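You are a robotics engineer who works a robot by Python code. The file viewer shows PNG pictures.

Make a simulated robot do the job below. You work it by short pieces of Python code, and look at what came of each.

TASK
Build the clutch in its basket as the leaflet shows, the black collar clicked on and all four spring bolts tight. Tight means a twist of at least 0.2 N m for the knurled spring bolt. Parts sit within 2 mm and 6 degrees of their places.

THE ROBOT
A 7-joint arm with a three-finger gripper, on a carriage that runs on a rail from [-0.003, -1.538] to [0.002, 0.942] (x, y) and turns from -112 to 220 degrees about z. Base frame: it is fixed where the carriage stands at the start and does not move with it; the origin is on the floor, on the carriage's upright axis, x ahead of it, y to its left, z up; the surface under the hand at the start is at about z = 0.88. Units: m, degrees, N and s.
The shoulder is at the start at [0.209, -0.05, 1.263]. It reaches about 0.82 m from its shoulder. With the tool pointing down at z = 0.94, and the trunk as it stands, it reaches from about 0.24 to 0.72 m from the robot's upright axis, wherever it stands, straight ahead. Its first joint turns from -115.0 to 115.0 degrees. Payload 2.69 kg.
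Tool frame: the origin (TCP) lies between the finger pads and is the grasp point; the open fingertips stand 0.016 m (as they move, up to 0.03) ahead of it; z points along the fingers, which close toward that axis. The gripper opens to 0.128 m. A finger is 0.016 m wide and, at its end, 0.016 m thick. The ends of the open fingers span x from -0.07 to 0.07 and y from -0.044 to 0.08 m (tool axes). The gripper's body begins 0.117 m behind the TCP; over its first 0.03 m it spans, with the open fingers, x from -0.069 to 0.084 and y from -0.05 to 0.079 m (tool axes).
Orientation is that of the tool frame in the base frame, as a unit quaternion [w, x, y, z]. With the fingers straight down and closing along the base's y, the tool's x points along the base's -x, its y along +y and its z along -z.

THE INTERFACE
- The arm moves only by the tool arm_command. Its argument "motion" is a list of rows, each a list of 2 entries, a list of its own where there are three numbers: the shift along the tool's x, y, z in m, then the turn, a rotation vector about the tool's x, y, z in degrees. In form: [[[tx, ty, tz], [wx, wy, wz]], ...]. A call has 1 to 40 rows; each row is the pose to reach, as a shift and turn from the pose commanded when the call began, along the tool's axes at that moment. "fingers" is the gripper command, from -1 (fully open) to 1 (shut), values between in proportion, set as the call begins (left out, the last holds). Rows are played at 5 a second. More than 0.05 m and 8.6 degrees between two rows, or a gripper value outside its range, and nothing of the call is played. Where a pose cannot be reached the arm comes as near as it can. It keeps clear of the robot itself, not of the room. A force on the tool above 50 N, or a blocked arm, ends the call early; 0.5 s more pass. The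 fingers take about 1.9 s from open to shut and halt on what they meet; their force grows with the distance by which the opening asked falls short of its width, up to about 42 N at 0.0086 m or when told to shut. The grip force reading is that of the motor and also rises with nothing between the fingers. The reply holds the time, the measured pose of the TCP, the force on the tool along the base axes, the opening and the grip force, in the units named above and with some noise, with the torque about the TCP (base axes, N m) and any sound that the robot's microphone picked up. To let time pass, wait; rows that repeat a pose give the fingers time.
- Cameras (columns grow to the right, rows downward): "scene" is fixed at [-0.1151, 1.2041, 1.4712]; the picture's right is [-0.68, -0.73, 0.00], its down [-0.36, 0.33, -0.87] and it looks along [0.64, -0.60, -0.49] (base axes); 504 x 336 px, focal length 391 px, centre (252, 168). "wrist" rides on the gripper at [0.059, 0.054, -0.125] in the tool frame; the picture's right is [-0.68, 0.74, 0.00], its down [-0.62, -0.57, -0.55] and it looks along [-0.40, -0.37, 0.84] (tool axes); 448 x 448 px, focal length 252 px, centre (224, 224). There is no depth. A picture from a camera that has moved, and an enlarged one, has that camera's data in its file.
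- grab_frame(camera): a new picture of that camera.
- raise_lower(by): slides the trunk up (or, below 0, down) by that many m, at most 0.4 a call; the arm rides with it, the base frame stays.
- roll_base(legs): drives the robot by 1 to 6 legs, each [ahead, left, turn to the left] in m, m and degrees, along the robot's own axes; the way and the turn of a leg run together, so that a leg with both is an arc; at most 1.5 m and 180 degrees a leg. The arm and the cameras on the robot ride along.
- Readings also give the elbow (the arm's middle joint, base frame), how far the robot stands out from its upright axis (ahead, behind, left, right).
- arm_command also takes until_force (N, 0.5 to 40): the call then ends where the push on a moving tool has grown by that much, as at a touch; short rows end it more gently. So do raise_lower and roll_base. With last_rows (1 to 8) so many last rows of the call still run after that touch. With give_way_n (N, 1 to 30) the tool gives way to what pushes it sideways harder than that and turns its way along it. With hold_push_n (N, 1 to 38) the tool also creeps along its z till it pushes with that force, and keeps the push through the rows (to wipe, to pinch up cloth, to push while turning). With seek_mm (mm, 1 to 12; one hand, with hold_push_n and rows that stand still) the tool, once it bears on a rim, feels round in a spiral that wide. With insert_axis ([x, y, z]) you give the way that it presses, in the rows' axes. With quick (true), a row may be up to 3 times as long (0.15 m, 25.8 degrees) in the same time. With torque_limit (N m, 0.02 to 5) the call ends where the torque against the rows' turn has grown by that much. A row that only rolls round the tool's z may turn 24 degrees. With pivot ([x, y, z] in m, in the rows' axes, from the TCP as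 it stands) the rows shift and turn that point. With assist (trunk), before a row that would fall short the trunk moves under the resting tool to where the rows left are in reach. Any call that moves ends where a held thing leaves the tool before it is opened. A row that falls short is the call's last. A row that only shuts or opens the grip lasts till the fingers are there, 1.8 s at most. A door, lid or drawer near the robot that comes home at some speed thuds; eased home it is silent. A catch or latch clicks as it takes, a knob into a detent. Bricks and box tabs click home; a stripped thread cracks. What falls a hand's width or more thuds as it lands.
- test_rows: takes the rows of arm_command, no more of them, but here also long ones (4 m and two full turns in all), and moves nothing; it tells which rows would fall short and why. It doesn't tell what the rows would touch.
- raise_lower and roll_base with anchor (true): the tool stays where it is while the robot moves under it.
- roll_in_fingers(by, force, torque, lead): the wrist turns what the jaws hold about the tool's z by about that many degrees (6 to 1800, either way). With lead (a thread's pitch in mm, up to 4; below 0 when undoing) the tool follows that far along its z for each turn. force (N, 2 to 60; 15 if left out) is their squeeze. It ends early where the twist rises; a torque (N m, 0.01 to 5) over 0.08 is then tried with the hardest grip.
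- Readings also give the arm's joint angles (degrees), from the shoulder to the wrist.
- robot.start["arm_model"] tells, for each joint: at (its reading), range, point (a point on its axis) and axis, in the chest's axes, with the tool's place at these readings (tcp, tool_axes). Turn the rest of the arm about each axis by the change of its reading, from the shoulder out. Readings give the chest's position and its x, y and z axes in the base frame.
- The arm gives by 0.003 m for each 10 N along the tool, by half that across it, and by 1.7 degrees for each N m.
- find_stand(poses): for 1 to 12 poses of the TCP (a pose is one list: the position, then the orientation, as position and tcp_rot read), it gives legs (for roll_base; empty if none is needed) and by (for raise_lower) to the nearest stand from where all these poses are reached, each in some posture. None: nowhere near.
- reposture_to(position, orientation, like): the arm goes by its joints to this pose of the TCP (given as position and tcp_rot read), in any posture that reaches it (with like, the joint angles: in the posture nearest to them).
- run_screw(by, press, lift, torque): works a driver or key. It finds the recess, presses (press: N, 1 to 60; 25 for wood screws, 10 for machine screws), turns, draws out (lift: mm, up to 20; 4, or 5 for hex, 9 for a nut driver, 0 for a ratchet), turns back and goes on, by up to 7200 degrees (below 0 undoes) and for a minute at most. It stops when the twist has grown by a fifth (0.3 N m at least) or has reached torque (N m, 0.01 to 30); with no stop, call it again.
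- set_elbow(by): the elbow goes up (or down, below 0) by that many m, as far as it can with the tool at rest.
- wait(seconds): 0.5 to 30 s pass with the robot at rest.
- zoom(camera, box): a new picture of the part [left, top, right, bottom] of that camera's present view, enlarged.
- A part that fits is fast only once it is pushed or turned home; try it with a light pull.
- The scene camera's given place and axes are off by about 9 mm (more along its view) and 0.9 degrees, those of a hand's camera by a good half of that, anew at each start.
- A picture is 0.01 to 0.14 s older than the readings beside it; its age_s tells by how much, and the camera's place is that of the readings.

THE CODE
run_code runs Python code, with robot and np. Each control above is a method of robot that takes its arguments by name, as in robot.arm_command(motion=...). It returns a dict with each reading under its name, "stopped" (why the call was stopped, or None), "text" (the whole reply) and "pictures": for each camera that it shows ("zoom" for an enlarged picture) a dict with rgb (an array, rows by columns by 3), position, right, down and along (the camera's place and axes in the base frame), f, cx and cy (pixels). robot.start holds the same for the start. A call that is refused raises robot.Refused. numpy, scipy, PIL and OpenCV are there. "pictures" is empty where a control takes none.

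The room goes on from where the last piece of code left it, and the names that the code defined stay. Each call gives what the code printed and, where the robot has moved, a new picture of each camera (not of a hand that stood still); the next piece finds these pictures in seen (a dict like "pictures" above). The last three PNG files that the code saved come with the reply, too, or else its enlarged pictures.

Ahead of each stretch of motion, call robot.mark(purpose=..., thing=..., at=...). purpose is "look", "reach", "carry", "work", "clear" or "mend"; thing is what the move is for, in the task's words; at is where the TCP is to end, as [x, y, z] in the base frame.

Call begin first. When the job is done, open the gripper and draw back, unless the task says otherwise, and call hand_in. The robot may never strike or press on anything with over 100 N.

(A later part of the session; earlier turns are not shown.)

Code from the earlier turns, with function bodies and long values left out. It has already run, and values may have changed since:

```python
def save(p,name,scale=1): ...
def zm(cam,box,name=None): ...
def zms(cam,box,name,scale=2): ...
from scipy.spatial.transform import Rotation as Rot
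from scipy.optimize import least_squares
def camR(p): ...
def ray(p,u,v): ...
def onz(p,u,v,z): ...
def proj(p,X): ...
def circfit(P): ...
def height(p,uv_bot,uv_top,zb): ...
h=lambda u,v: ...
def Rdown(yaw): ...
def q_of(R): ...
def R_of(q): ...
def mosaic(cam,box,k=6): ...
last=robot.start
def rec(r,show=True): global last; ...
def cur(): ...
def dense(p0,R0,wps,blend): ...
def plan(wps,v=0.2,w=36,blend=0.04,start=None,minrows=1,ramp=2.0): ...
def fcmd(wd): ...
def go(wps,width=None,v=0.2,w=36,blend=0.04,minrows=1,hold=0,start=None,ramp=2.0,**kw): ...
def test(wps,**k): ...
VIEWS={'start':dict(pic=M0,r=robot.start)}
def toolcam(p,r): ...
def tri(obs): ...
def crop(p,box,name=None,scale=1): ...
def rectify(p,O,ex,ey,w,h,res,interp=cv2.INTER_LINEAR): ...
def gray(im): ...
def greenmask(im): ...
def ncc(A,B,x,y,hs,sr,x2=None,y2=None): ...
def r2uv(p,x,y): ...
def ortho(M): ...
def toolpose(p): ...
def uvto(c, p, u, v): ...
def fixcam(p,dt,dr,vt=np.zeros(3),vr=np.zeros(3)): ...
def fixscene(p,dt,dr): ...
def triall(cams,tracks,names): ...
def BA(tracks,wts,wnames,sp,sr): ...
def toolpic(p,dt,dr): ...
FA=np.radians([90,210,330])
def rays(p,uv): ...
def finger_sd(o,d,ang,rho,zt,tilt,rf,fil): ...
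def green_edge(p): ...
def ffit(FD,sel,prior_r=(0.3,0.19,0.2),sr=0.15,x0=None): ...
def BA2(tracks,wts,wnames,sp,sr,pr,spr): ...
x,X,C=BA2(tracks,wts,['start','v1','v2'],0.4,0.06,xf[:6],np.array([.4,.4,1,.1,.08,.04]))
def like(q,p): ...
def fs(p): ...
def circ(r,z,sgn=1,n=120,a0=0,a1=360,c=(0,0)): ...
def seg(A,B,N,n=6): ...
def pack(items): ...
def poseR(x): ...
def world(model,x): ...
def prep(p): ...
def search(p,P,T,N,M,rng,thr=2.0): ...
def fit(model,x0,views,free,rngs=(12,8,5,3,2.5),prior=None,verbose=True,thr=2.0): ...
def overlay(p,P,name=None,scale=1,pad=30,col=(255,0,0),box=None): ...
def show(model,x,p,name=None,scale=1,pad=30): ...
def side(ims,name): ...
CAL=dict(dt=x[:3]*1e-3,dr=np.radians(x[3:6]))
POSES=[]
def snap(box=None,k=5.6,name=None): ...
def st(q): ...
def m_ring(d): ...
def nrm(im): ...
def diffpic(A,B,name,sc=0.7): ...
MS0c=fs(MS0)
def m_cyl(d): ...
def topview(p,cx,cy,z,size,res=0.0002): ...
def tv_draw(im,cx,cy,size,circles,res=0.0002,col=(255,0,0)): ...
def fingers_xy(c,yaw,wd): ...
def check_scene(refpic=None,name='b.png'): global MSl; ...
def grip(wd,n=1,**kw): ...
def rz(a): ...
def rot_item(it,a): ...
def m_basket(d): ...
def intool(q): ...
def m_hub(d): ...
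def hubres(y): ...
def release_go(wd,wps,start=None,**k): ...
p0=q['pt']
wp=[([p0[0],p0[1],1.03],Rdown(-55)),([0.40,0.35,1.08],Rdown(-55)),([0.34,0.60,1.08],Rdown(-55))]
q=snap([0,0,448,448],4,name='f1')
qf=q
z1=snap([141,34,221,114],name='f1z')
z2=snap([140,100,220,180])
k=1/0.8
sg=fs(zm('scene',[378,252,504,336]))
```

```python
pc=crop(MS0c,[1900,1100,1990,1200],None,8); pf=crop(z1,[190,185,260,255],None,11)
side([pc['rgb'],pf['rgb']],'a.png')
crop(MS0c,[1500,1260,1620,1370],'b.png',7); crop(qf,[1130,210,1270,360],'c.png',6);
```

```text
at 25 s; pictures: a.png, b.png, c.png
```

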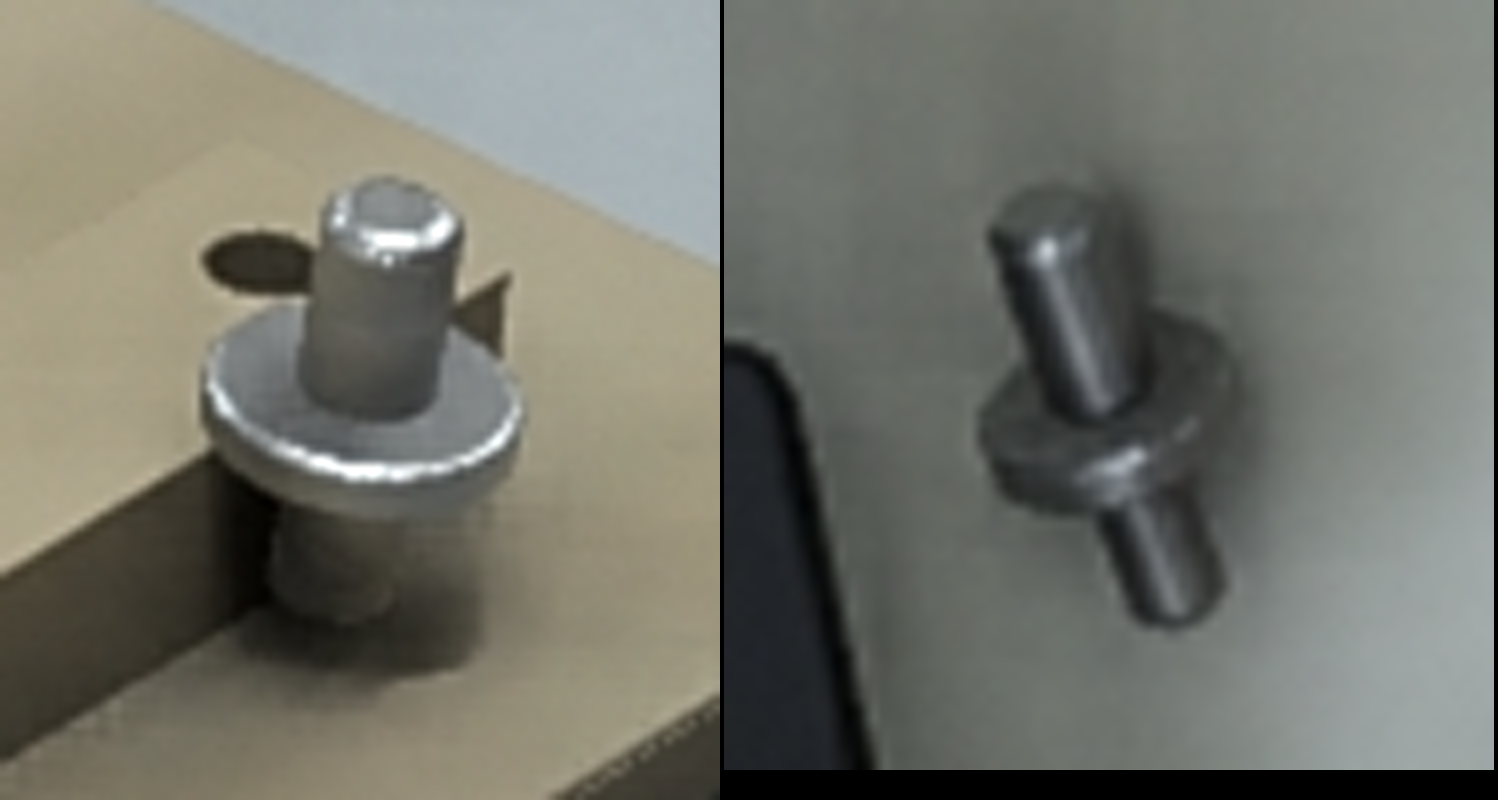

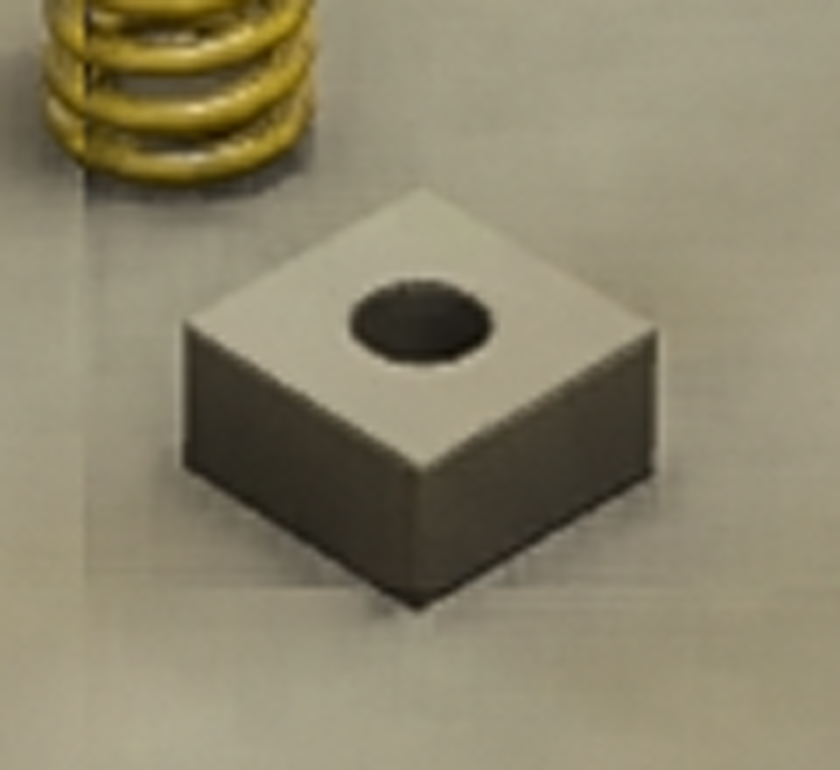

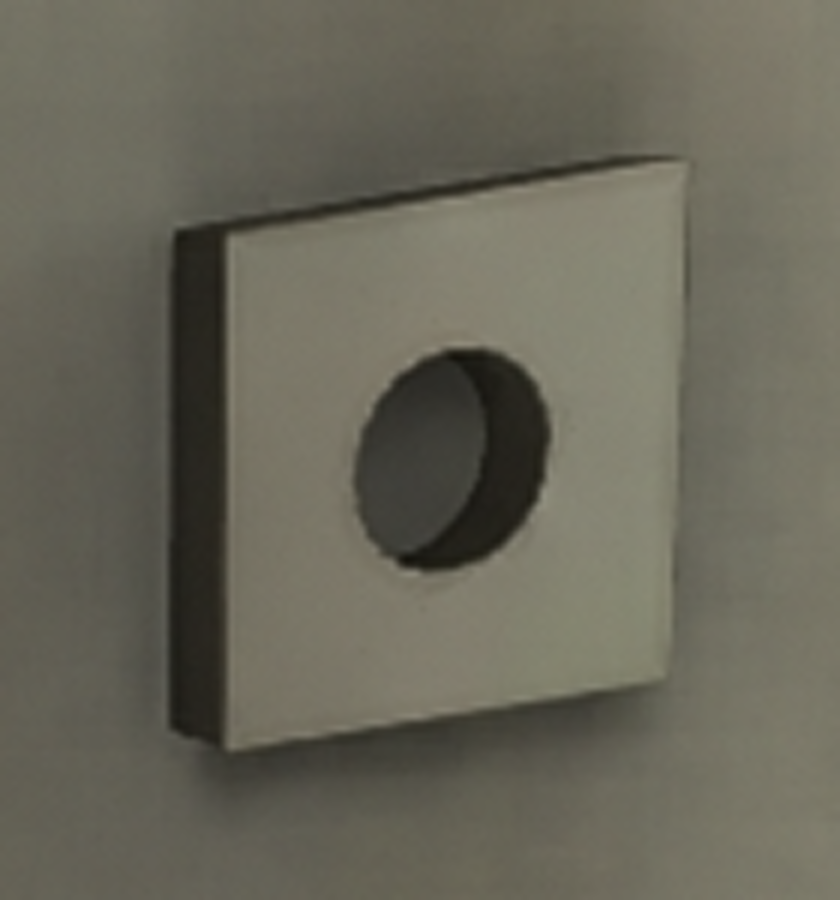

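```python
Bp=onz(pc,333,585,0.8893); print('pin foot at start',Bp)
dist=(Bp-pc['position'])@pc['along']; s_=dist/pc['f']; print('mm/px',s_*1e3,'flange d',322*s_,'upper d',141*s_,'lower d',122*s_)
for nm,uv in [('top',(392,212)),('flange top',(363,385)),('flange bottom',(358,428))]: print(nm,height(pc,(333,585),uv,0.8893)-0.8893)
hb1=crop(MS0c,[1500,1260,1620,1370],None,7); hb2=crop(qf,[1130,210,1270,360],None,6)
print('holder hole',tri([(hb1,421,322),(hb2,452,459)]), 'corner',tri([(hb1,421,468),(hb2,226,232)]),tri([(hb1,185,321),(hb2,687,160)]),tri([(hb1,656,327),(hb2,226,750)]))
print('hole d',np.linalg.norm(onz(hb2,356,470,0.9)-onz(hb2,549,440,0.9)),'block h',height(hb1,(418,610),(421,468),0.8893))
o=724
print('floor pin: top',onz(pf,1040-o,222,0.015),'flange',onz(pf,1110-o,395,0.0085),'foot',onz(pf,1178-o,595,0.003))
```

```text
pin foot at start [0.3951 0.4404 0.8893]
mm/px 0.05727251604460491 flange d 0.01844175016636278 upper d 0.008075424762289292 lower d 0.006987246957441799
top 0.02519158233041152
flange top 0.013566939594174876
flange bottom 0.010675286747763968
holder hole (array([0.4302, 0.6515, 0.9013]), [array([0.6, 0.1]), array([ 0.7, -0.7])]) corner (array([0.4204, 0.6612, 0.9011]), [array([-0.3, -0.1]), array([-0.3,  0.3])]) (array([0.44  , 0.6612, 0.9011]), [array([1.3, 0.4]), array([ 1.7, -1.6])]) (array([0.4206, 0.6415, 0.9011]), [array([1.3, 0.2]), array([ 1.4, -1.5])])
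hole d 0.00838154730945927 block h 0.8995154401836422
floor pin: top [0.169 0.662 0.015] flange [0.1703 0.6517 0.0085] foot [0.1713 0.6397 0.003 ]
at 25 s; pictures: none, as the robot has not moved
```

```python
def Rapproach(az,e,psi):
    # tool points toward -az, e degrees below level; psi: the yaw it would have if stood upright
    ax=np.array([-np.sin(np.radians(az)),np.cos(np.radians(az)),0])
    return Rot.from_rotvec(ax*np.radians(90-e))*Rdown(psi)
for psi in (55,175):
    Rg=Rapproach(85,38,psi); zt=Rg.apply([0,0,1]); T=np.array([0.170,0.655,0.0115]); P=T-0.026*zt
    print(psi,zt,[Rg.apply([np.cos(a),np.sin(a),0]).round(2) for a in FA])
    r=robot.find_stand(poses=[list(P)+q_of(Rg),list(P-0.05*zt)+q_of(Rg),list(P+[0,0.03,0.12])+q_of(Rg)]); print(r['text'])
AM=robot.start['arm_model']
def fk(qs,chest_p,chest_R):
    pts=[np.array(p_,float) for p_ in AM['point']]+[np.array(AM['tcp'],float)]; axs=[np.array(a,float)/np.linalg.norm(a) for a in AM['axis']]; Rt=np.array(AM['tool_axes'],float).T
    for i in range(7):
        Rr=Rot.from_rotvec(axs[i]*np.radians(qs[i]-AM['at'][i])).as_matrix()
        for j in range(i+1,8): pts[j]=pts[i]+Rr@(pts[j]-pts[i])
        for j in range(i+1,7): axs[j]=Rr@axs[j]
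        Rt=Rr@Rt
    return np.array(pts)@chest_R.T+chest_p,chest_R@Rt
pts,Rt=fk(last['joint angles'],np.array(last['chest position']),np.array(last['chest axes']).T); print(pts,last['position'],last['elbow'])
```

```text
55 [-0.0687 -0.785  -0.6157] [array([-0.84,  0.38, -0.39]), array([ 0.89,  0.23, -0.39]), array([-0.05, -0.61,  0.79])]
legs: [[-0.0009, 0.1539, 0.0], [0.0, 0.0, 30.0]]
by: -0.8
175 [-0.0687 -0.785  -0.6157] [array([-0.05, -0.61,  0.79]), array([-0.84,  0.38, -0.39]), array([ 0.89,  0.23, -0.39])]
legs: [[-0.0009, 0.1539, 0.0], [0.0, 0.0, 30.0]]
by: -0.8
[[0.0608 0.2946 1.1827]
 [0.2175 0.3038 1.2627]
 [0.2175 0.3038 1.2827]
 [0.2755 0.4428 1.5298]
 [0.3034 0.5098 1.4907]
 [0.3398 0.5968 1.3632]
 [0.3403 0.5972 1.2933]
 [0.3418 0.5984 1.0833]] [0.3414, 0.5982, 1.0826] [0.2762, 0.443, 1.5318]
at 25 s; pictures: scene, wrist
```

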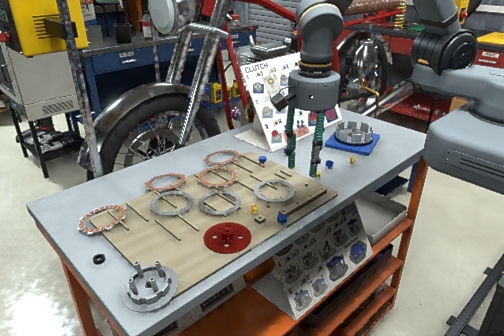

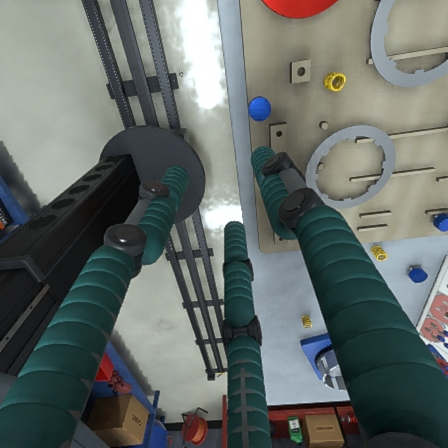

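```python
robot.mark(purpose='mend',thing='fallen silver pin',at=[0.172,0.675,0.028])
r=rec(robot.roll_base(legs=[[0,0,45]]))
print(r['text'])
for psi in (55,175):
    Rg=Rapproach(85,38,psi); zt=Rg.apply([0,0,1]); T=np.array([0.170,0.655,0.0115]); P=T-0.026*zt
    print(psi,test([(P-0.05*zt+[0,0,0.03+0.88],Rg),(P+[0,0,0.88],Rg)]))
```

```text
t 26.9 pos [0.0181 0.7512 1.0821] yaw/ry/rx [-9.06 -0.14  0.33] F [-0.3, 0.3, -0.9] M [0.0, -0.02, -0.01] w 0.0495 ff 0.1 stop None
    joint angles: [-3.8, -64.1, 24.4, 119.1, -11.5, 42.0, 112.4] | trunk travel left (down, up): [-0.899, 0.091] | robot x, y, heading: [0.0042, 0.2929, 46.1]
time: 26.9
position: [0.0181, 0.7512, 1.0821]
tcp_rot: [0.001, 0.079, 0.997, 0.003]
contact_force: [-0.3, 0.3, -0.9]
moment: [0.0, -0.02, -0.01]
width: 0.0495
finger_force: 0.1
joint angles: [-3.8, -64.1, 24.4, 119.1, -11.5, 42.0, 112.4]
elbow: [0.0844, 0.598, 1.53]
trunk travel left (down, up): [-0.899, 0.091]
robot x, y, heading: [0.0042, 0.2929, 46.1]
stands out: [0.7, 1.554, 0.683, 1.508]
chest position: [0.0003, 0.2952, 1.2827]
chest axes: [[0.6967, 0.7174, 0.0004], [-0.7174, 0.6967, -0.0004], [-0.0005, 0.0, 1.0]]
55 every row is in reach
175 would fall short: row 27, 28 (row 27: joint 4, 6, 7 at its end (1 is at the shoulder); short by 0.02 m and 0.0 degrees; another posture of the arm reaches the last pose; with assist the robot looks for a place from which the rows are in reach)
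at 27 s; pictures: scene, wrist
```

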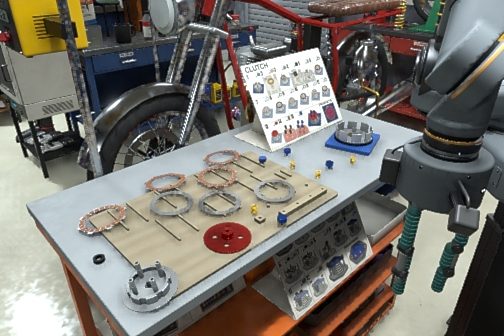

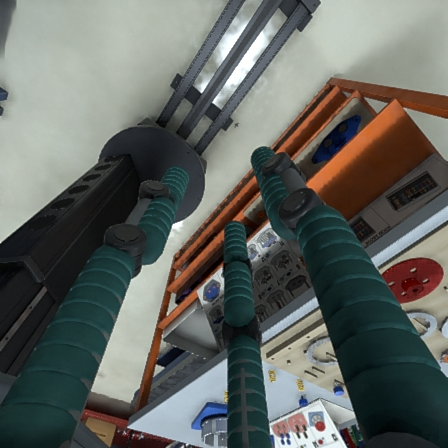

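```python
qf2=snap([190,80,270,160],name='f2')
Rg=Rapproach(85,38,55); zt=Rg.apply([0,0,1]); T=np.array([0.170,0.655,0.0115]); P=T-0.026*zt
Ppre=P-0.05*zt+[0,0,0.03]
r=go([(Ppre+[0,0,0.88],Rg)],width=0.018,hold=1)
pts,Rt=fk(last['joint angles'],np.array(last['chest position']),np.array(last['chest axes']).T); print(pts); print(last['stands out'])
save(qf2,'a.png',2)
```

```text
t 30.0 pos [0.1745 0.7146 0.97  ] yaw/ry/rx [ 56.84   4.13 -51.75] F [0.8, 0.9, -0.1] M [0.04, -0.04, 0.02] w 0.0176 ff 0.1 stop None
    joint angles: [-15.0, -19.9, 79.6, 60.9, -39.5, 111.2, -8.8] | joints allow a turn about the tool's z of: [180.0, -160.0] | trunk travel left (down, up): [-0.899, 0.091] | robot x, y, heading: [0.0041, 0.2929, 46.1]
[[0.0426 0.3381 1.1827]
 [0.1192 0.4752 1.2627]
 [0.1192 0.4752 1.2827]
 [0.1658 0.7602 1.3001]
 [0.1778 0.8337 1.2648]
 [0.1942 0.9333 1.1425]
 [0.1893 0.8785 1.0992]
 [0.1748 0.7141 0.9693]]
[0.7, 1.553, 0.684, 1.509]
at 30 s; pictures: scene, wrist, a.png
```

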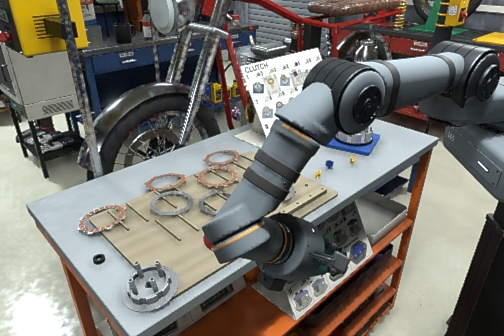

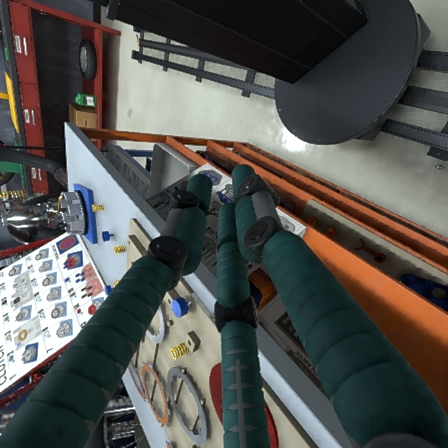

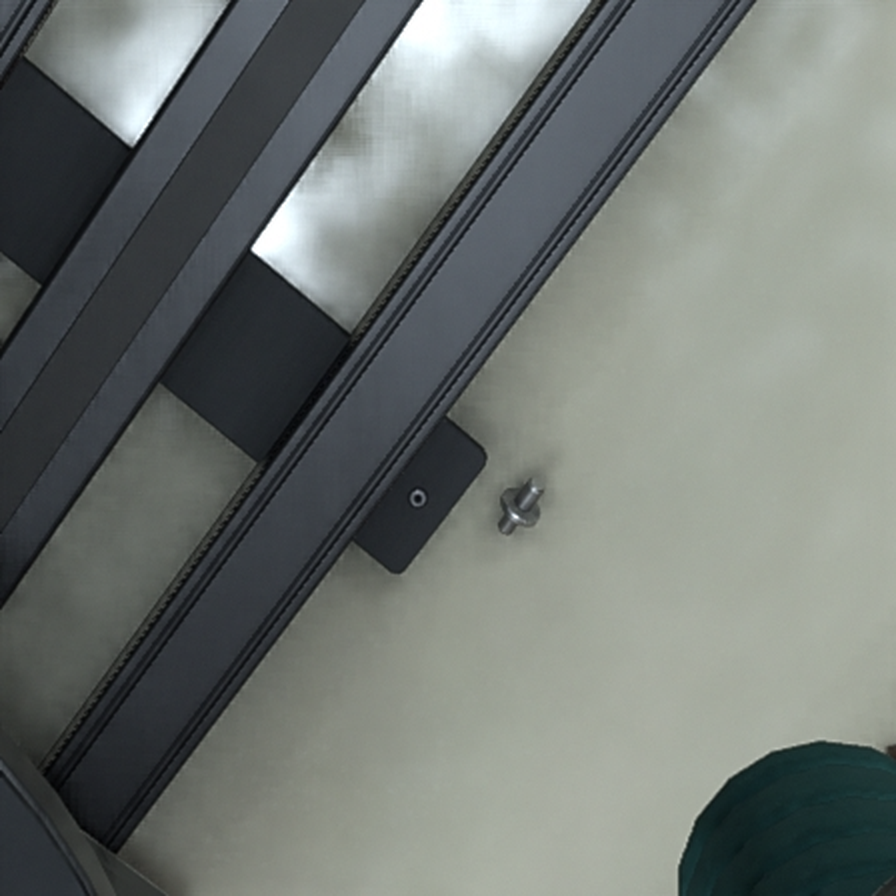

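```python
qg=snap([145,115,305,275],name='g18'); save(qg,'a.png')
r=rec(robot.raise_lower(by=-0.29))
```

```text
t 33.7 pos [0.1743 0.7142 0.6796] yaw/ry/rx [ 56.73   3.9  -51.74] F [1.1, 0.3, -0.7] M [0.0, -0.01, 0.03] w 0.0176 ff 0.1 stop None
    joint angles: [-14.6, -20.4, 79.7, 60.7, -39.5, 111.4, -8.8] | trunk travel left (down, up): [-0.609, 0.381] | robot x, y, heading: [0.0041, 0.2929, 46.1]
at 34 s; pictures: scene, wrist, a.png
```

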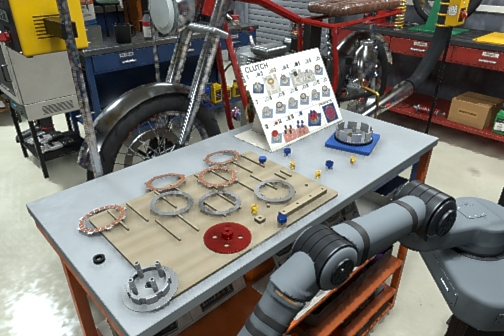

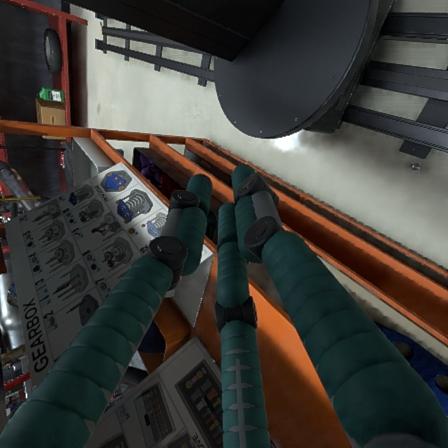

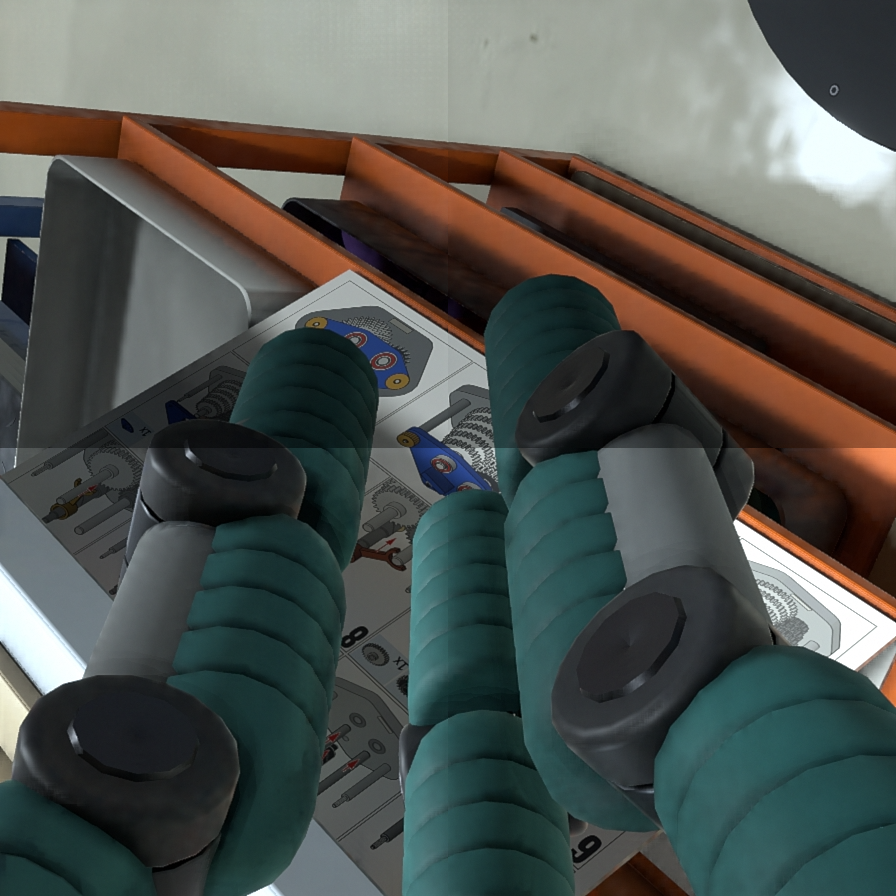

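```python
r=rec(robot.raise_lower(by=-0.30))
qf3=snap(name='f3')
r=rec(robot.raise_lower(by=-0.28))
q=snap([0,0,448,448],4,name='f4'); save(q,'a.png',0.7); print(proj(q,[0.170,0.652,0.009])/4)
```

```text
t 37.7 pos [0.1754 0.7132 0.3803] yaw/ry/rx [ 56.78   3.99 -51.79] F [-0.3, -0.1, -0.1] M [-0.05, -0.05, -0.02] w 0.0176 ff 0.1 stop None
    joint angles: [-14.9, -20.1, 79.2, 61.1, -39.6, 111.6, -8.9] | trunk travel left (down, up): [-0.309, 0.681] | robot x, y, heading: [0.0041, 0.2929, 46.1]
t 41.5 pos [0.1739 0.7145 0.1001] yaw/ry/rx [ 56.75   4.06 -51.65] F [0.5, 0.1, -0.1] M [-0.01, 0.0, 0.01] w 0.0176 ff 0.1 stop None
    joint angles: [-14.6, -20.4, 79.8, 60.6, -39.4, 111.4, -8.7] | trunk travel left (down, up): [-0.029, 0.961] | robot x, y, heading: [0.0042, 0.2929, 46.1]
[[257.3253 165.6139]]
at 41 s; pictures: scene, wrist, a.png
```

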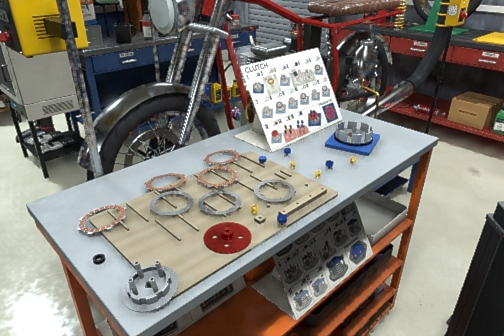

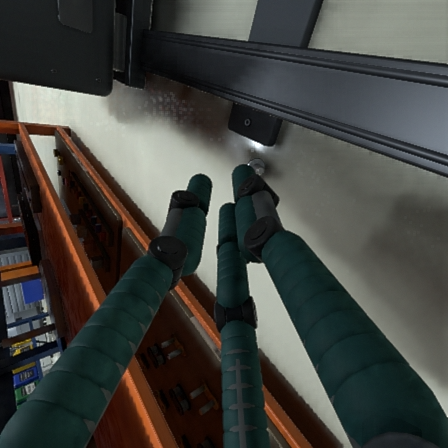

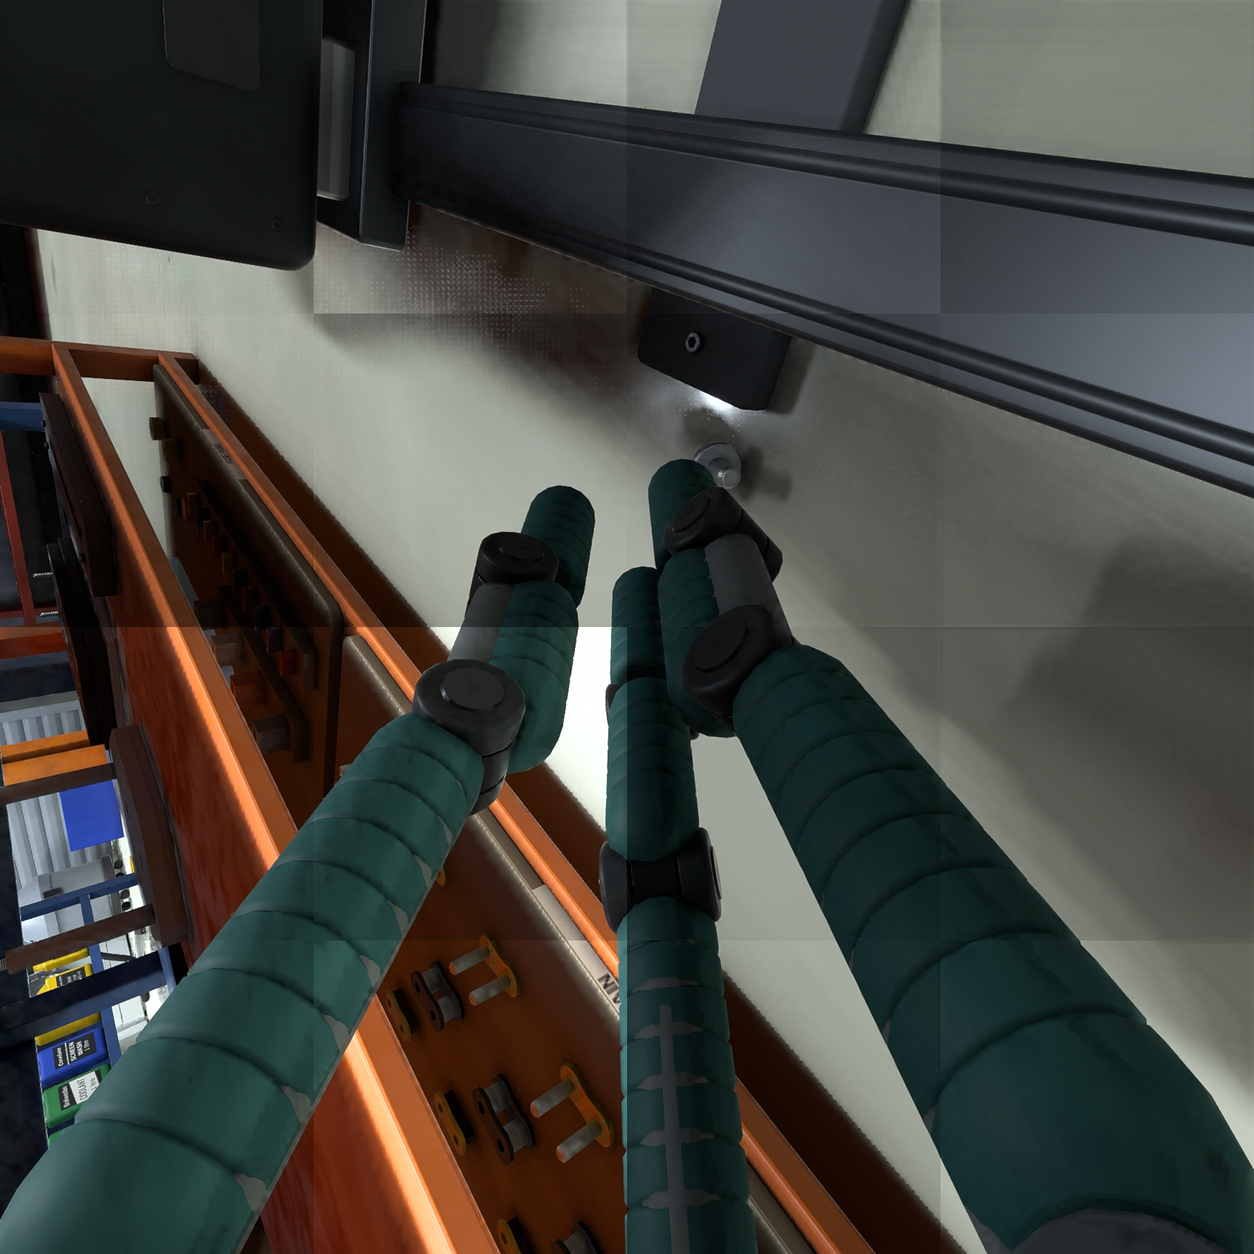

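```python
z4=snap([215,120,295,200],name='f4z')
g=z4['rgb'].astype(np.float32); zb=dict(z4); zb['rgb']=np.clip((g/255)**0.7*300,0,255).astype(np.uint8)
save(zb,'a.png',2.5)
def tipfit(p,wd,z0=0.029):
    E=green_edge(p); qq=toolpic(p,CAL['dt'],CAL['dr']); o,d=rays(qq,E); ss=[]
    for a in FA:
        sd,s=finger_sd(o,d,a,wd/2+0.008,z0,np.radians(-1.3),0.0078,0.0025); ss.append(E[(np.abs(sd)<0.003)&(s>-0.02)])
    def f(y):
        out=[]
        for a,E_ in zip(FA,ss):
            if len(E_)==0: continue
            o,d=rays(qq,E_); e=finger_sd(o,d,a,wd/2+0.008+y[0]*1e-3,y[1]*1e-3,np.radians(y[2]),0.0078,0.0025)[0]/0.00015; out.append(np.sign(e)*np.sqrt(np.log1p(e*e)))
        return np.concatenate(out)
    s=least_squares(f,[0,z0*1e3,-1.3],jac=lambda x:np.array([(f(x+0.02*e)-f(x-0.02*e))/0.04 for e in np.eye(3)]).T); return s.x.round(2)
print('w .0176',tipfit(qg,0.0176,0.028),'w .0391',tipfit(VIEWS['w9'],0.0391,0.030),'w .0517',tipfit(VIEWS['w4'],0.0517,0.030))
```

```text
w .0176 [-0.7  28.33 -4.65] w .0391 [-0.1  29.38 -1.91] w .0517 [-0.32 29.71 -3.18]
at 41 s; pictures: a.png
```

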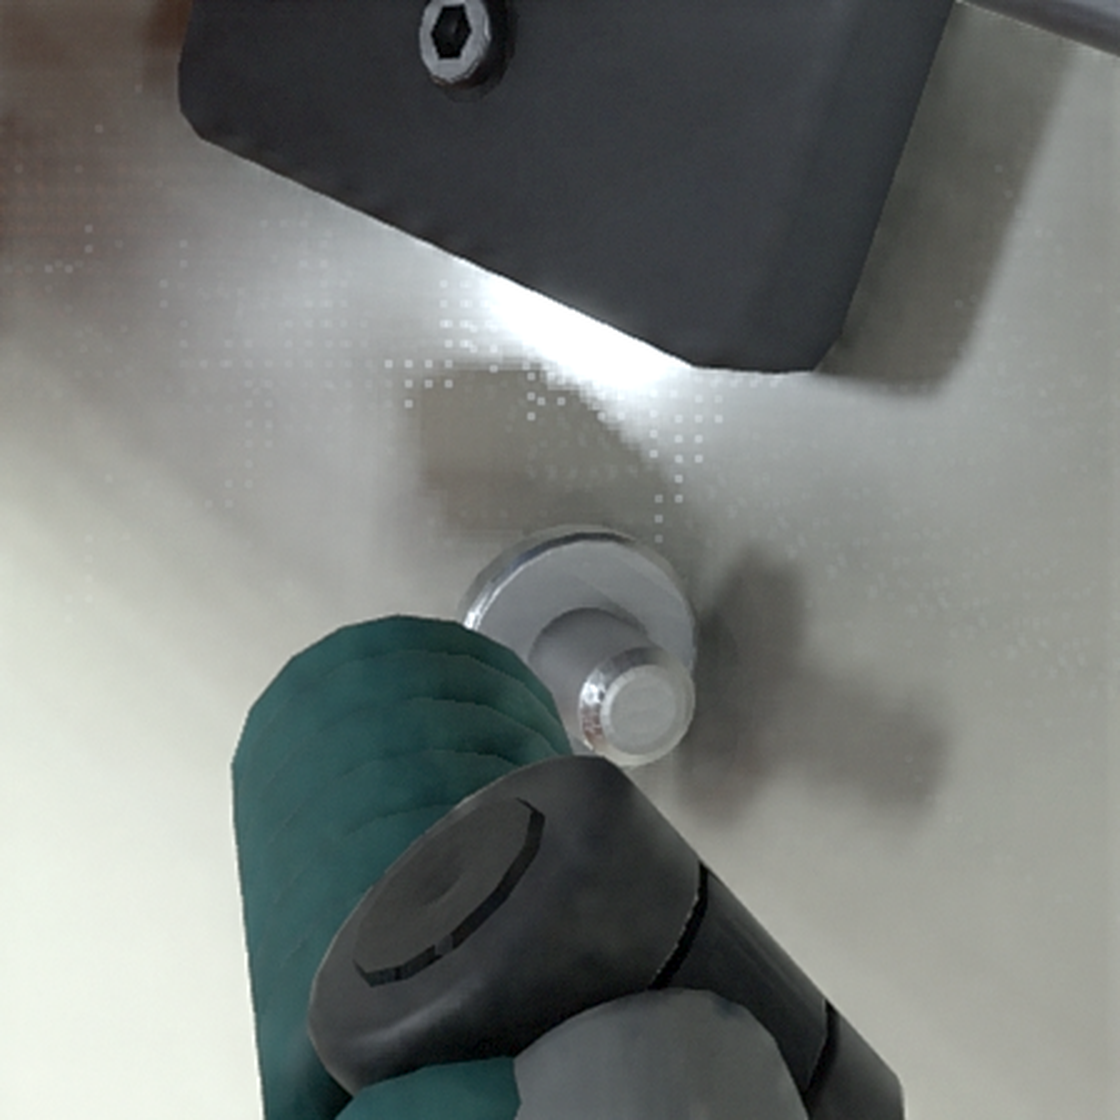

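```python
zc=crop(z4,[0,0,448,448],None,2.5)
def m_pin(d):
    rf,tf,ru,lu,rl,ll=np.array(d[:6])*1e-3
    return pack([circ(rf,-0.0003,1,60)+(-1,),circ(rf,-tf+0.0003,1,60)+(1,),circ(ru,0,1,30)+(1,),circ(ru,lu-0.0012,1,30)+(0,),circ(ru-0.0013,lu,1,24)+(0,)])
def pin_x(c,az,el): 
    ax=np.array([-np.sin(np.radians(az)),np.cos(np.radians(az)),0])*(90-el); return np.r_[np.array(c)*1e3,ax[0],ax[1],0,9,3,4,12,3.5,11.5]
def pin_axis(x): a=poseR(x)[:,2]; return a,np.degrees(np.arctan2(a[1],a[0])),np.degrees(np.arcsin(a[2]))
cF=onz(zc,583,652,0.0094); cT=onz(zc,640,708,0.0146); print(cF,cT,cT-cF)
xp=fit(m_pin,pin_x(cF,96,25.5),[z4],[0,1,2,3,4,9],rngs=(5,4,3,2),prior={2:(9.4,0.3),9:(12,0.5)},thr=1.5); print(pin_axis(xp))
show(m_pin,xp,zb,'a.png',scale=5,pad=40)
f2c=crop(qf2,[0,0,448,448],None,2); z1c=crop(z1,[0,0,448,448],None,2); k=1/0.7
print('far views',onz(f2c,534,486,0.0146)-onz(f2c,506,527,0.003))
print('sleeper screw',tri([(zc,455,38),(f2c,418,497),(z1c,368,530)]))
print('sleeper corner',onz(zc,700,365,0.008),onz(zc,820,368,0.0), onz(zc,205,138,0.008))
# rail edges: lines along y -> intersect viewing planes
def lineplane(p,a,b):
    o,d1=ray(p,*a); _,d2=ray(p,*b); n=np.cross(d1,d2); return n[[0,2]],n@o-n[1]*0.7
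A=[lineplane(q,(500*k,218*k),(1200*k,460*k)),lineplane(z1c,(222,50),(410,870)),lineplane(f2c,(740,18),(130,835))]
print('rail outer edge f4/f2',np.linalg.solve([A[0][0],A[2][0]],[A[0][1],A[2][1]]),' f1 at z0.01',(A[1][1]-A[1][0][1]*0.01)/A[1][0][0])
for z_ in (0.02,0.03,0.04,0.05): print(z_,onz(q,900*k,348*k,z_),onz(q,900*k,152*k,z_),onz(f2c,480,340,z_),onz(f2c,440,210,z_))
```

```text
[0.171  0.6519 0.0094] [0.1708 0.6623 0.0146] [-0.0002  0.0104  0.0052]
fit [171.88 652.14   9.45 -63.88  -6.79   0.     9.     3.     4.    12.09   3.5   11.5 ] 
 +- [0.1  0.25 0.29 0.78 0.54 0.   0.   0.   0.   0.31 0.   0.  ] n [91] inl 72 med 0.47
(array([-0.0952,  0.8956,  0.4346]), np.float64(96.06743090102933), np.float64(25.763014992647438))
far views [-0.0031  0.0207  0.0116]
sleeper screw (array([0.1351, 0.628 , 0.0136]), [array([  3.9, -29.7]), array([3.7, 0.1]), array([2. , 1.4])])
sleeper corner [0.1508 0.6528 0.008 ] [0.1494 0.6562 0.    ] [0.1508 0.6005 0.008 ]
rail outer edge f4/f2 [0.119  0.0421]  f1 at z0.01 0.12008396666254598
0.02 [0.1186 0.7056 0.02  ] [0.078  0.6852 0.02  ] [0.1158 0.6884 0.02  ] [0.0749 0.7144 0.02  ]
0.03 [0.1182 0.7114 0.03  ] [0.0799 0.6921 0.03  ] [0.1146 0.6894 0.03  ] [0.074  0.7152 0.03  ]
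0.04 [0.1177 0.7172 0.04  ] [0.0817 0.6991 0.04  ] [0.1134 0.6905 0.04  ] [0.0732 0.716  0.04  ]
0.05 [0.1172 0.7229 0.05  ] [0.0836 0.706  0.05  ] [0.1121 0.6915 0.05  ] [0.0723 0.7168 0.05  ]
at 41 s; pictures: a.png
```

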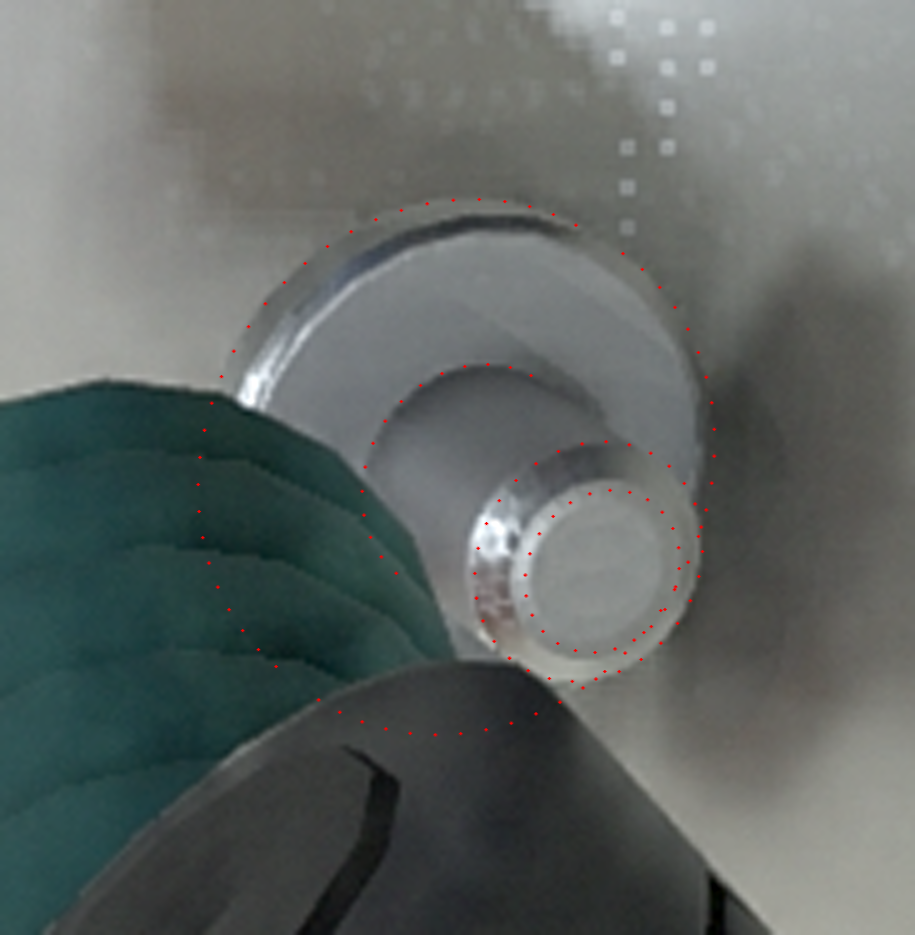

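```python
Rg=Rapproach(94,38,64); zt=Rg.apply([0,0,1]); print([Rg.apply([np.cos(a),np.sin(a),0]).round(2) for a in FA])
T=np.array([0.1716,0.6555,0.0125]); P=T-0.028*zt
wp=[(P-0.035*zt,Rg),(P-0.014*zt,Rg)]
print(test(wp+[(P,Rg)],v=0.06))
r=go(wp,start=st(z4),v=0.06,blend=0.015,hold=1)
q=snap([185,130,265,210],name='f5'); print(q['pt'],P-0.014*zt,POSES[-1])
def bright(p,g=0.7,k=300):
    o=dict(p); o['rgb']=np.clip((p['rgb'].astype(np.float32)/255)**g*k,0,255).astype(np.uint8); return o
xp2=fit(m_pin,xp,[q],[0,1,2],rngs=(12,8,5,3,2),prior={2:(9.4,0.5)},thr=1.5)
show(m_pin,xp2,bright(q),'a.png',scale=2.5,pad=200);
```

```text
[array([-0.89,  0.25, -0.39]), array([ 0.84,  0.37, -0.39]), array([ 0.04, -0.61,  0.79])]
every row is in reach
t 43.4 pos [0.1707 0.6902 0.038 ] yaw/ry/rx [ 62.43  -2.96 -52.18] F [0.1, 0.5, 0.3] M [-0.01, -0.04, 0.01] w 0.0176 ff 0.1 stop None
    joint angles: [-14.7, -24.8, 87.2, 62.8, -37.0, 98.6, -4.5] | joints allow a turn about the tool's z of: [180.0, -160.0] | trunk travel left (down, up): [-0.029, 0.961] | robot x, y, heading: [0.0041, 0.2929, 46.1]
[0.1701 0.689  0.0378] [0.1693 0.6885 0.0384] (array([0.0013, 0.0025, 0.0005]), array([ 0.0947,  0.077 , -0.0377]))
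fit [173.09 651.53   9.21 -63.88  -6.79   0.     9.     3.     4.    12.09   3.5   11.5 ] 
 +- [0.2  0.31 0.3  0.   0.   0.   0.   0.   0.   0.   0.   0.  ] n [82] inl 55 med 0.6
at 43 s; pictures: scene, wrist, a.png
```

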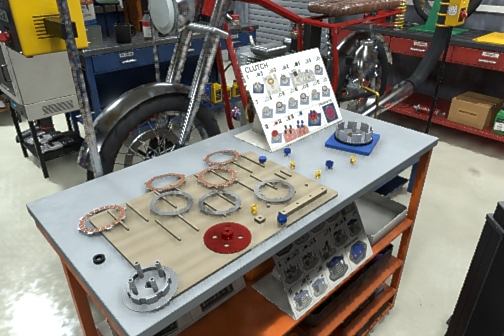

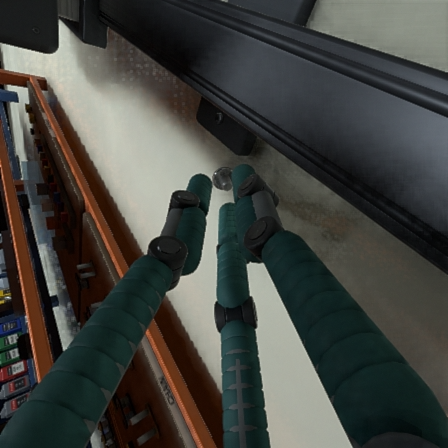

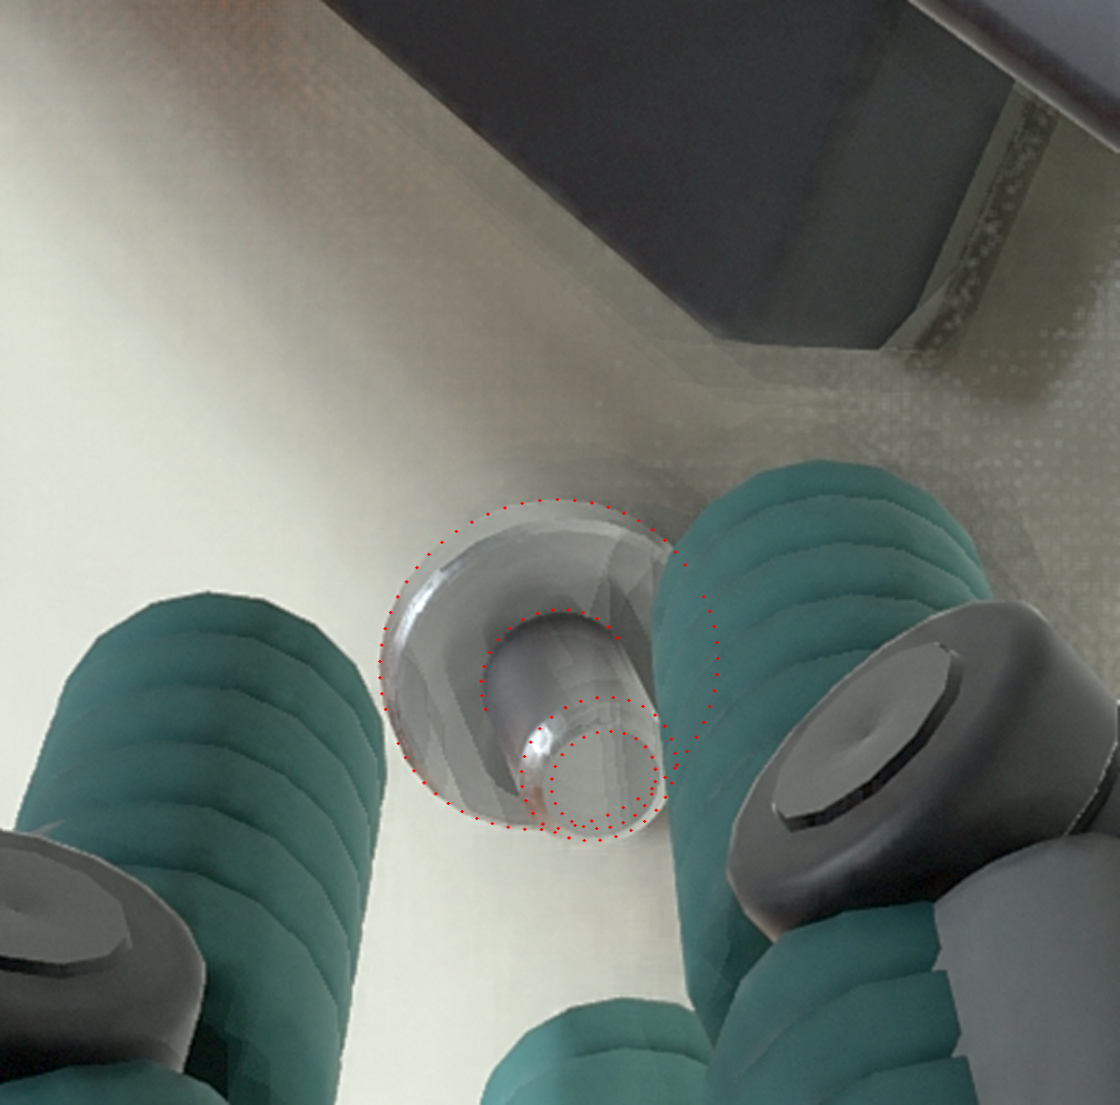

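```python
T=xp2[:3]*1e-3+[-0.0003,0.0034,0.0032]; P=T-0.028*zt
r=go([(P-0.008*zt+[0,0,-0.0005],Rg),(P,Rg)],start=st(q),v=0.01,blend=0.003,ramp=1,hold=1,until_force=2.5)
q=snap([185,130,265,210],name='f6'); print(q['pt'],P,POSES[-1])
xp3=fit(m_pin,xp2,[q],[0,1,2],rngs=(12,8,5,3,2),prior={2:(9.4,0.5)},thr=1.5)
print('flange in tool',q['Rt'].T@(xp3[:3]*1e-3-q['pt']))
show(m_pin,xp3,bright(q),'a.png',scale=2.5,pad=200);
```

```text
t 45.4 pos [0.1712 0.6767 0.0304] yaw/ry/rx [ 62.62  -3.5  -51.48] F [0.4, 0.1, 2.7] M [-0.02, 0.01, -0.04] w 0.0176 ff 0.5 stop None
    joint angles: [-12.7, -27.5, 86.3, 67.1, -34.5, 93.2, -1.6] | joints allow a turn about the tool's z of: [210.0, -170.0] | trunk travel left (down, up): [-0.029, 0.961] | robot x, y, heading: [0.0041, 0.2929, 46.1]
[0.1711 0.6761 0.0305] [0.1713 0.6769 0.0296] (array([ 0.0002,  0.0012, -0.0002]), array([ 0.0498, -0.1501,  0.0971]))
fit [172.53 651.29   9.73 -63.88  -6.79   0.     9.     3.     4.    12.09   3.5   11.5 ] 
 +- [0.21 0.28 0.29 0.   0.   0.   0.   0.   0.   0.   0.   0.  ] n [69] inl 57 med 0.55
flange in tool [-0.0005  0.0008  0.0324]
at 45 s; pictures: scene, wrist, a.png
```

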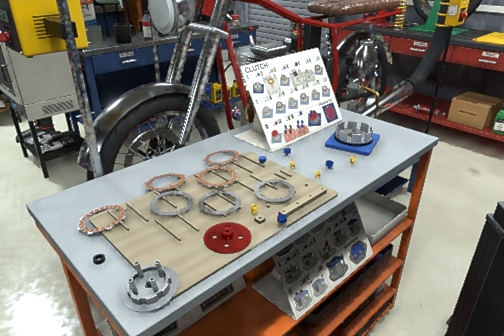

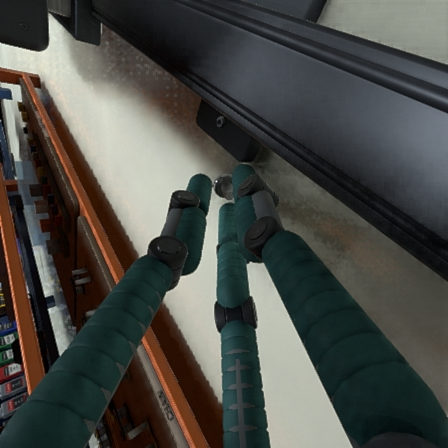

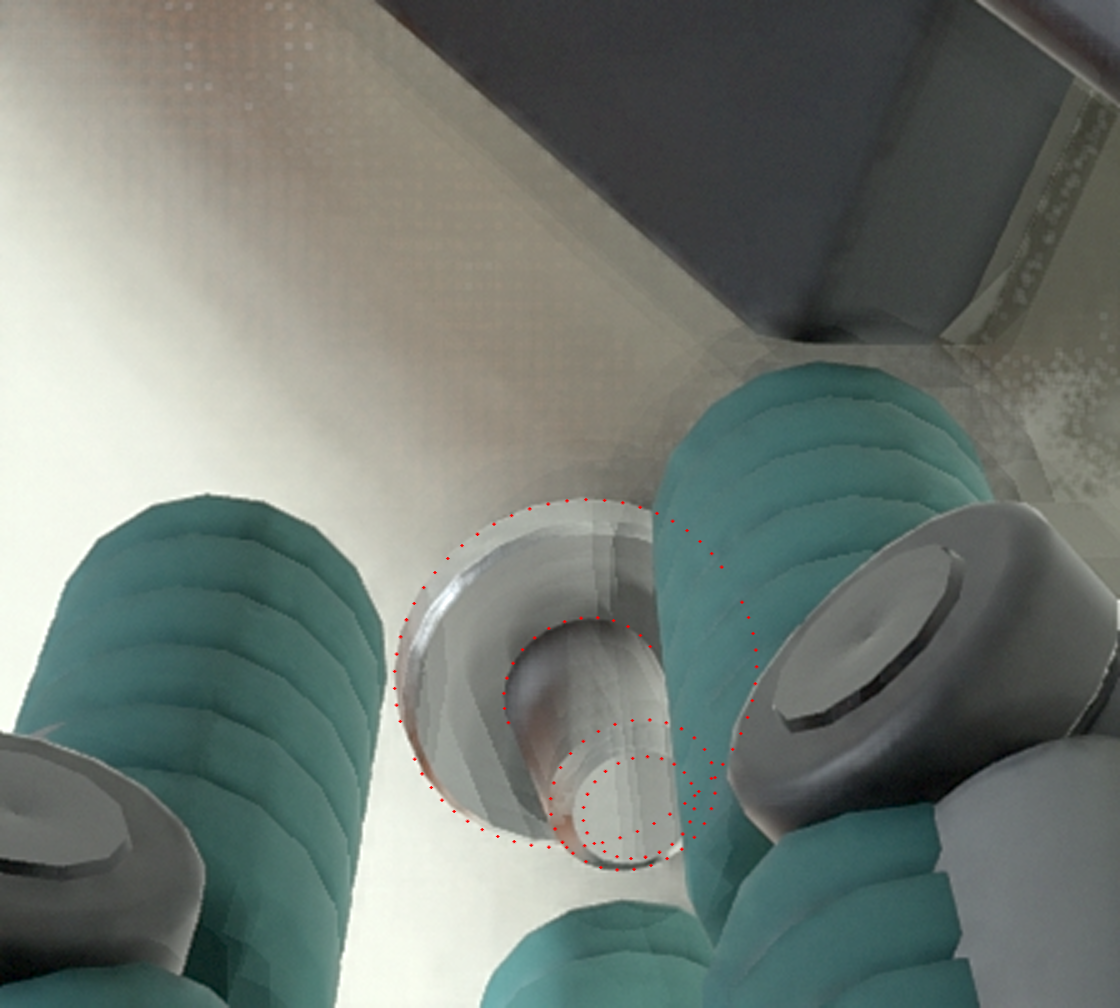

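```python
r=rec(robot.arm_command(motion=[[[0,0,0.001],[0,0,0]],[[0,0,0.002],[0,0,0]]],fingers=fcmd(0.012)))
r=grip(0.003)
q=snap([185,130,265,210],name='f7'); print(q['pt'],POSES[-1])
show(m_pin,xp3,bright(q),'a.png',scale=2.5,pad=200);
```

```text
t 46.2 pos [0.1723 0.6753 0.029 ] yaw/ry/rx [ 62.62  -3.5  -51.48] F [-0.2, 0.2, 1.4] M [0.02, 0.02, 0.02] w 0.0116 ff 0.1 stop None
    joint angles: [-12.5, -27.7, 86.3, 67.6, -34.3, 92.6, -1.4] | joints allow a turn about the tool's z of: [210.0, -170.0] | trunk travel left (down, up): [-0.029, 0.961] | robot x, y, heading: [0.0042, 0.2929, 46.1]
t 47.3 pos [0.1723 0.675  0.0291] yaw/ry/rx [ 62.66  -3.41 -51.53] F [-0.3, 0.5, 0.2] M [-0.02, -0.02, -0.01] w 0.0075 ff 31.2 stop None
    mean force: [-0.12, 0.16, 0.28] | joint angles: [-12.4, -27.7, 86.3, 67.6, -34.3, 92.6, -1.4] | joints allow a turn about the tool's z of: [210.0, -170.0] | trunk travel left (down, up): [-0.029, 0.961] | robot x, y, heading: [0.0042, 0.2929, 46.1]
[0.1721 0.6751 0.0297] (array([ 0.0005, -0.0001, -0.0012]), array([ 0.0714,  0.061 , -0.0259]))
at 47 s; pictures: scene, wrist, a.png
```

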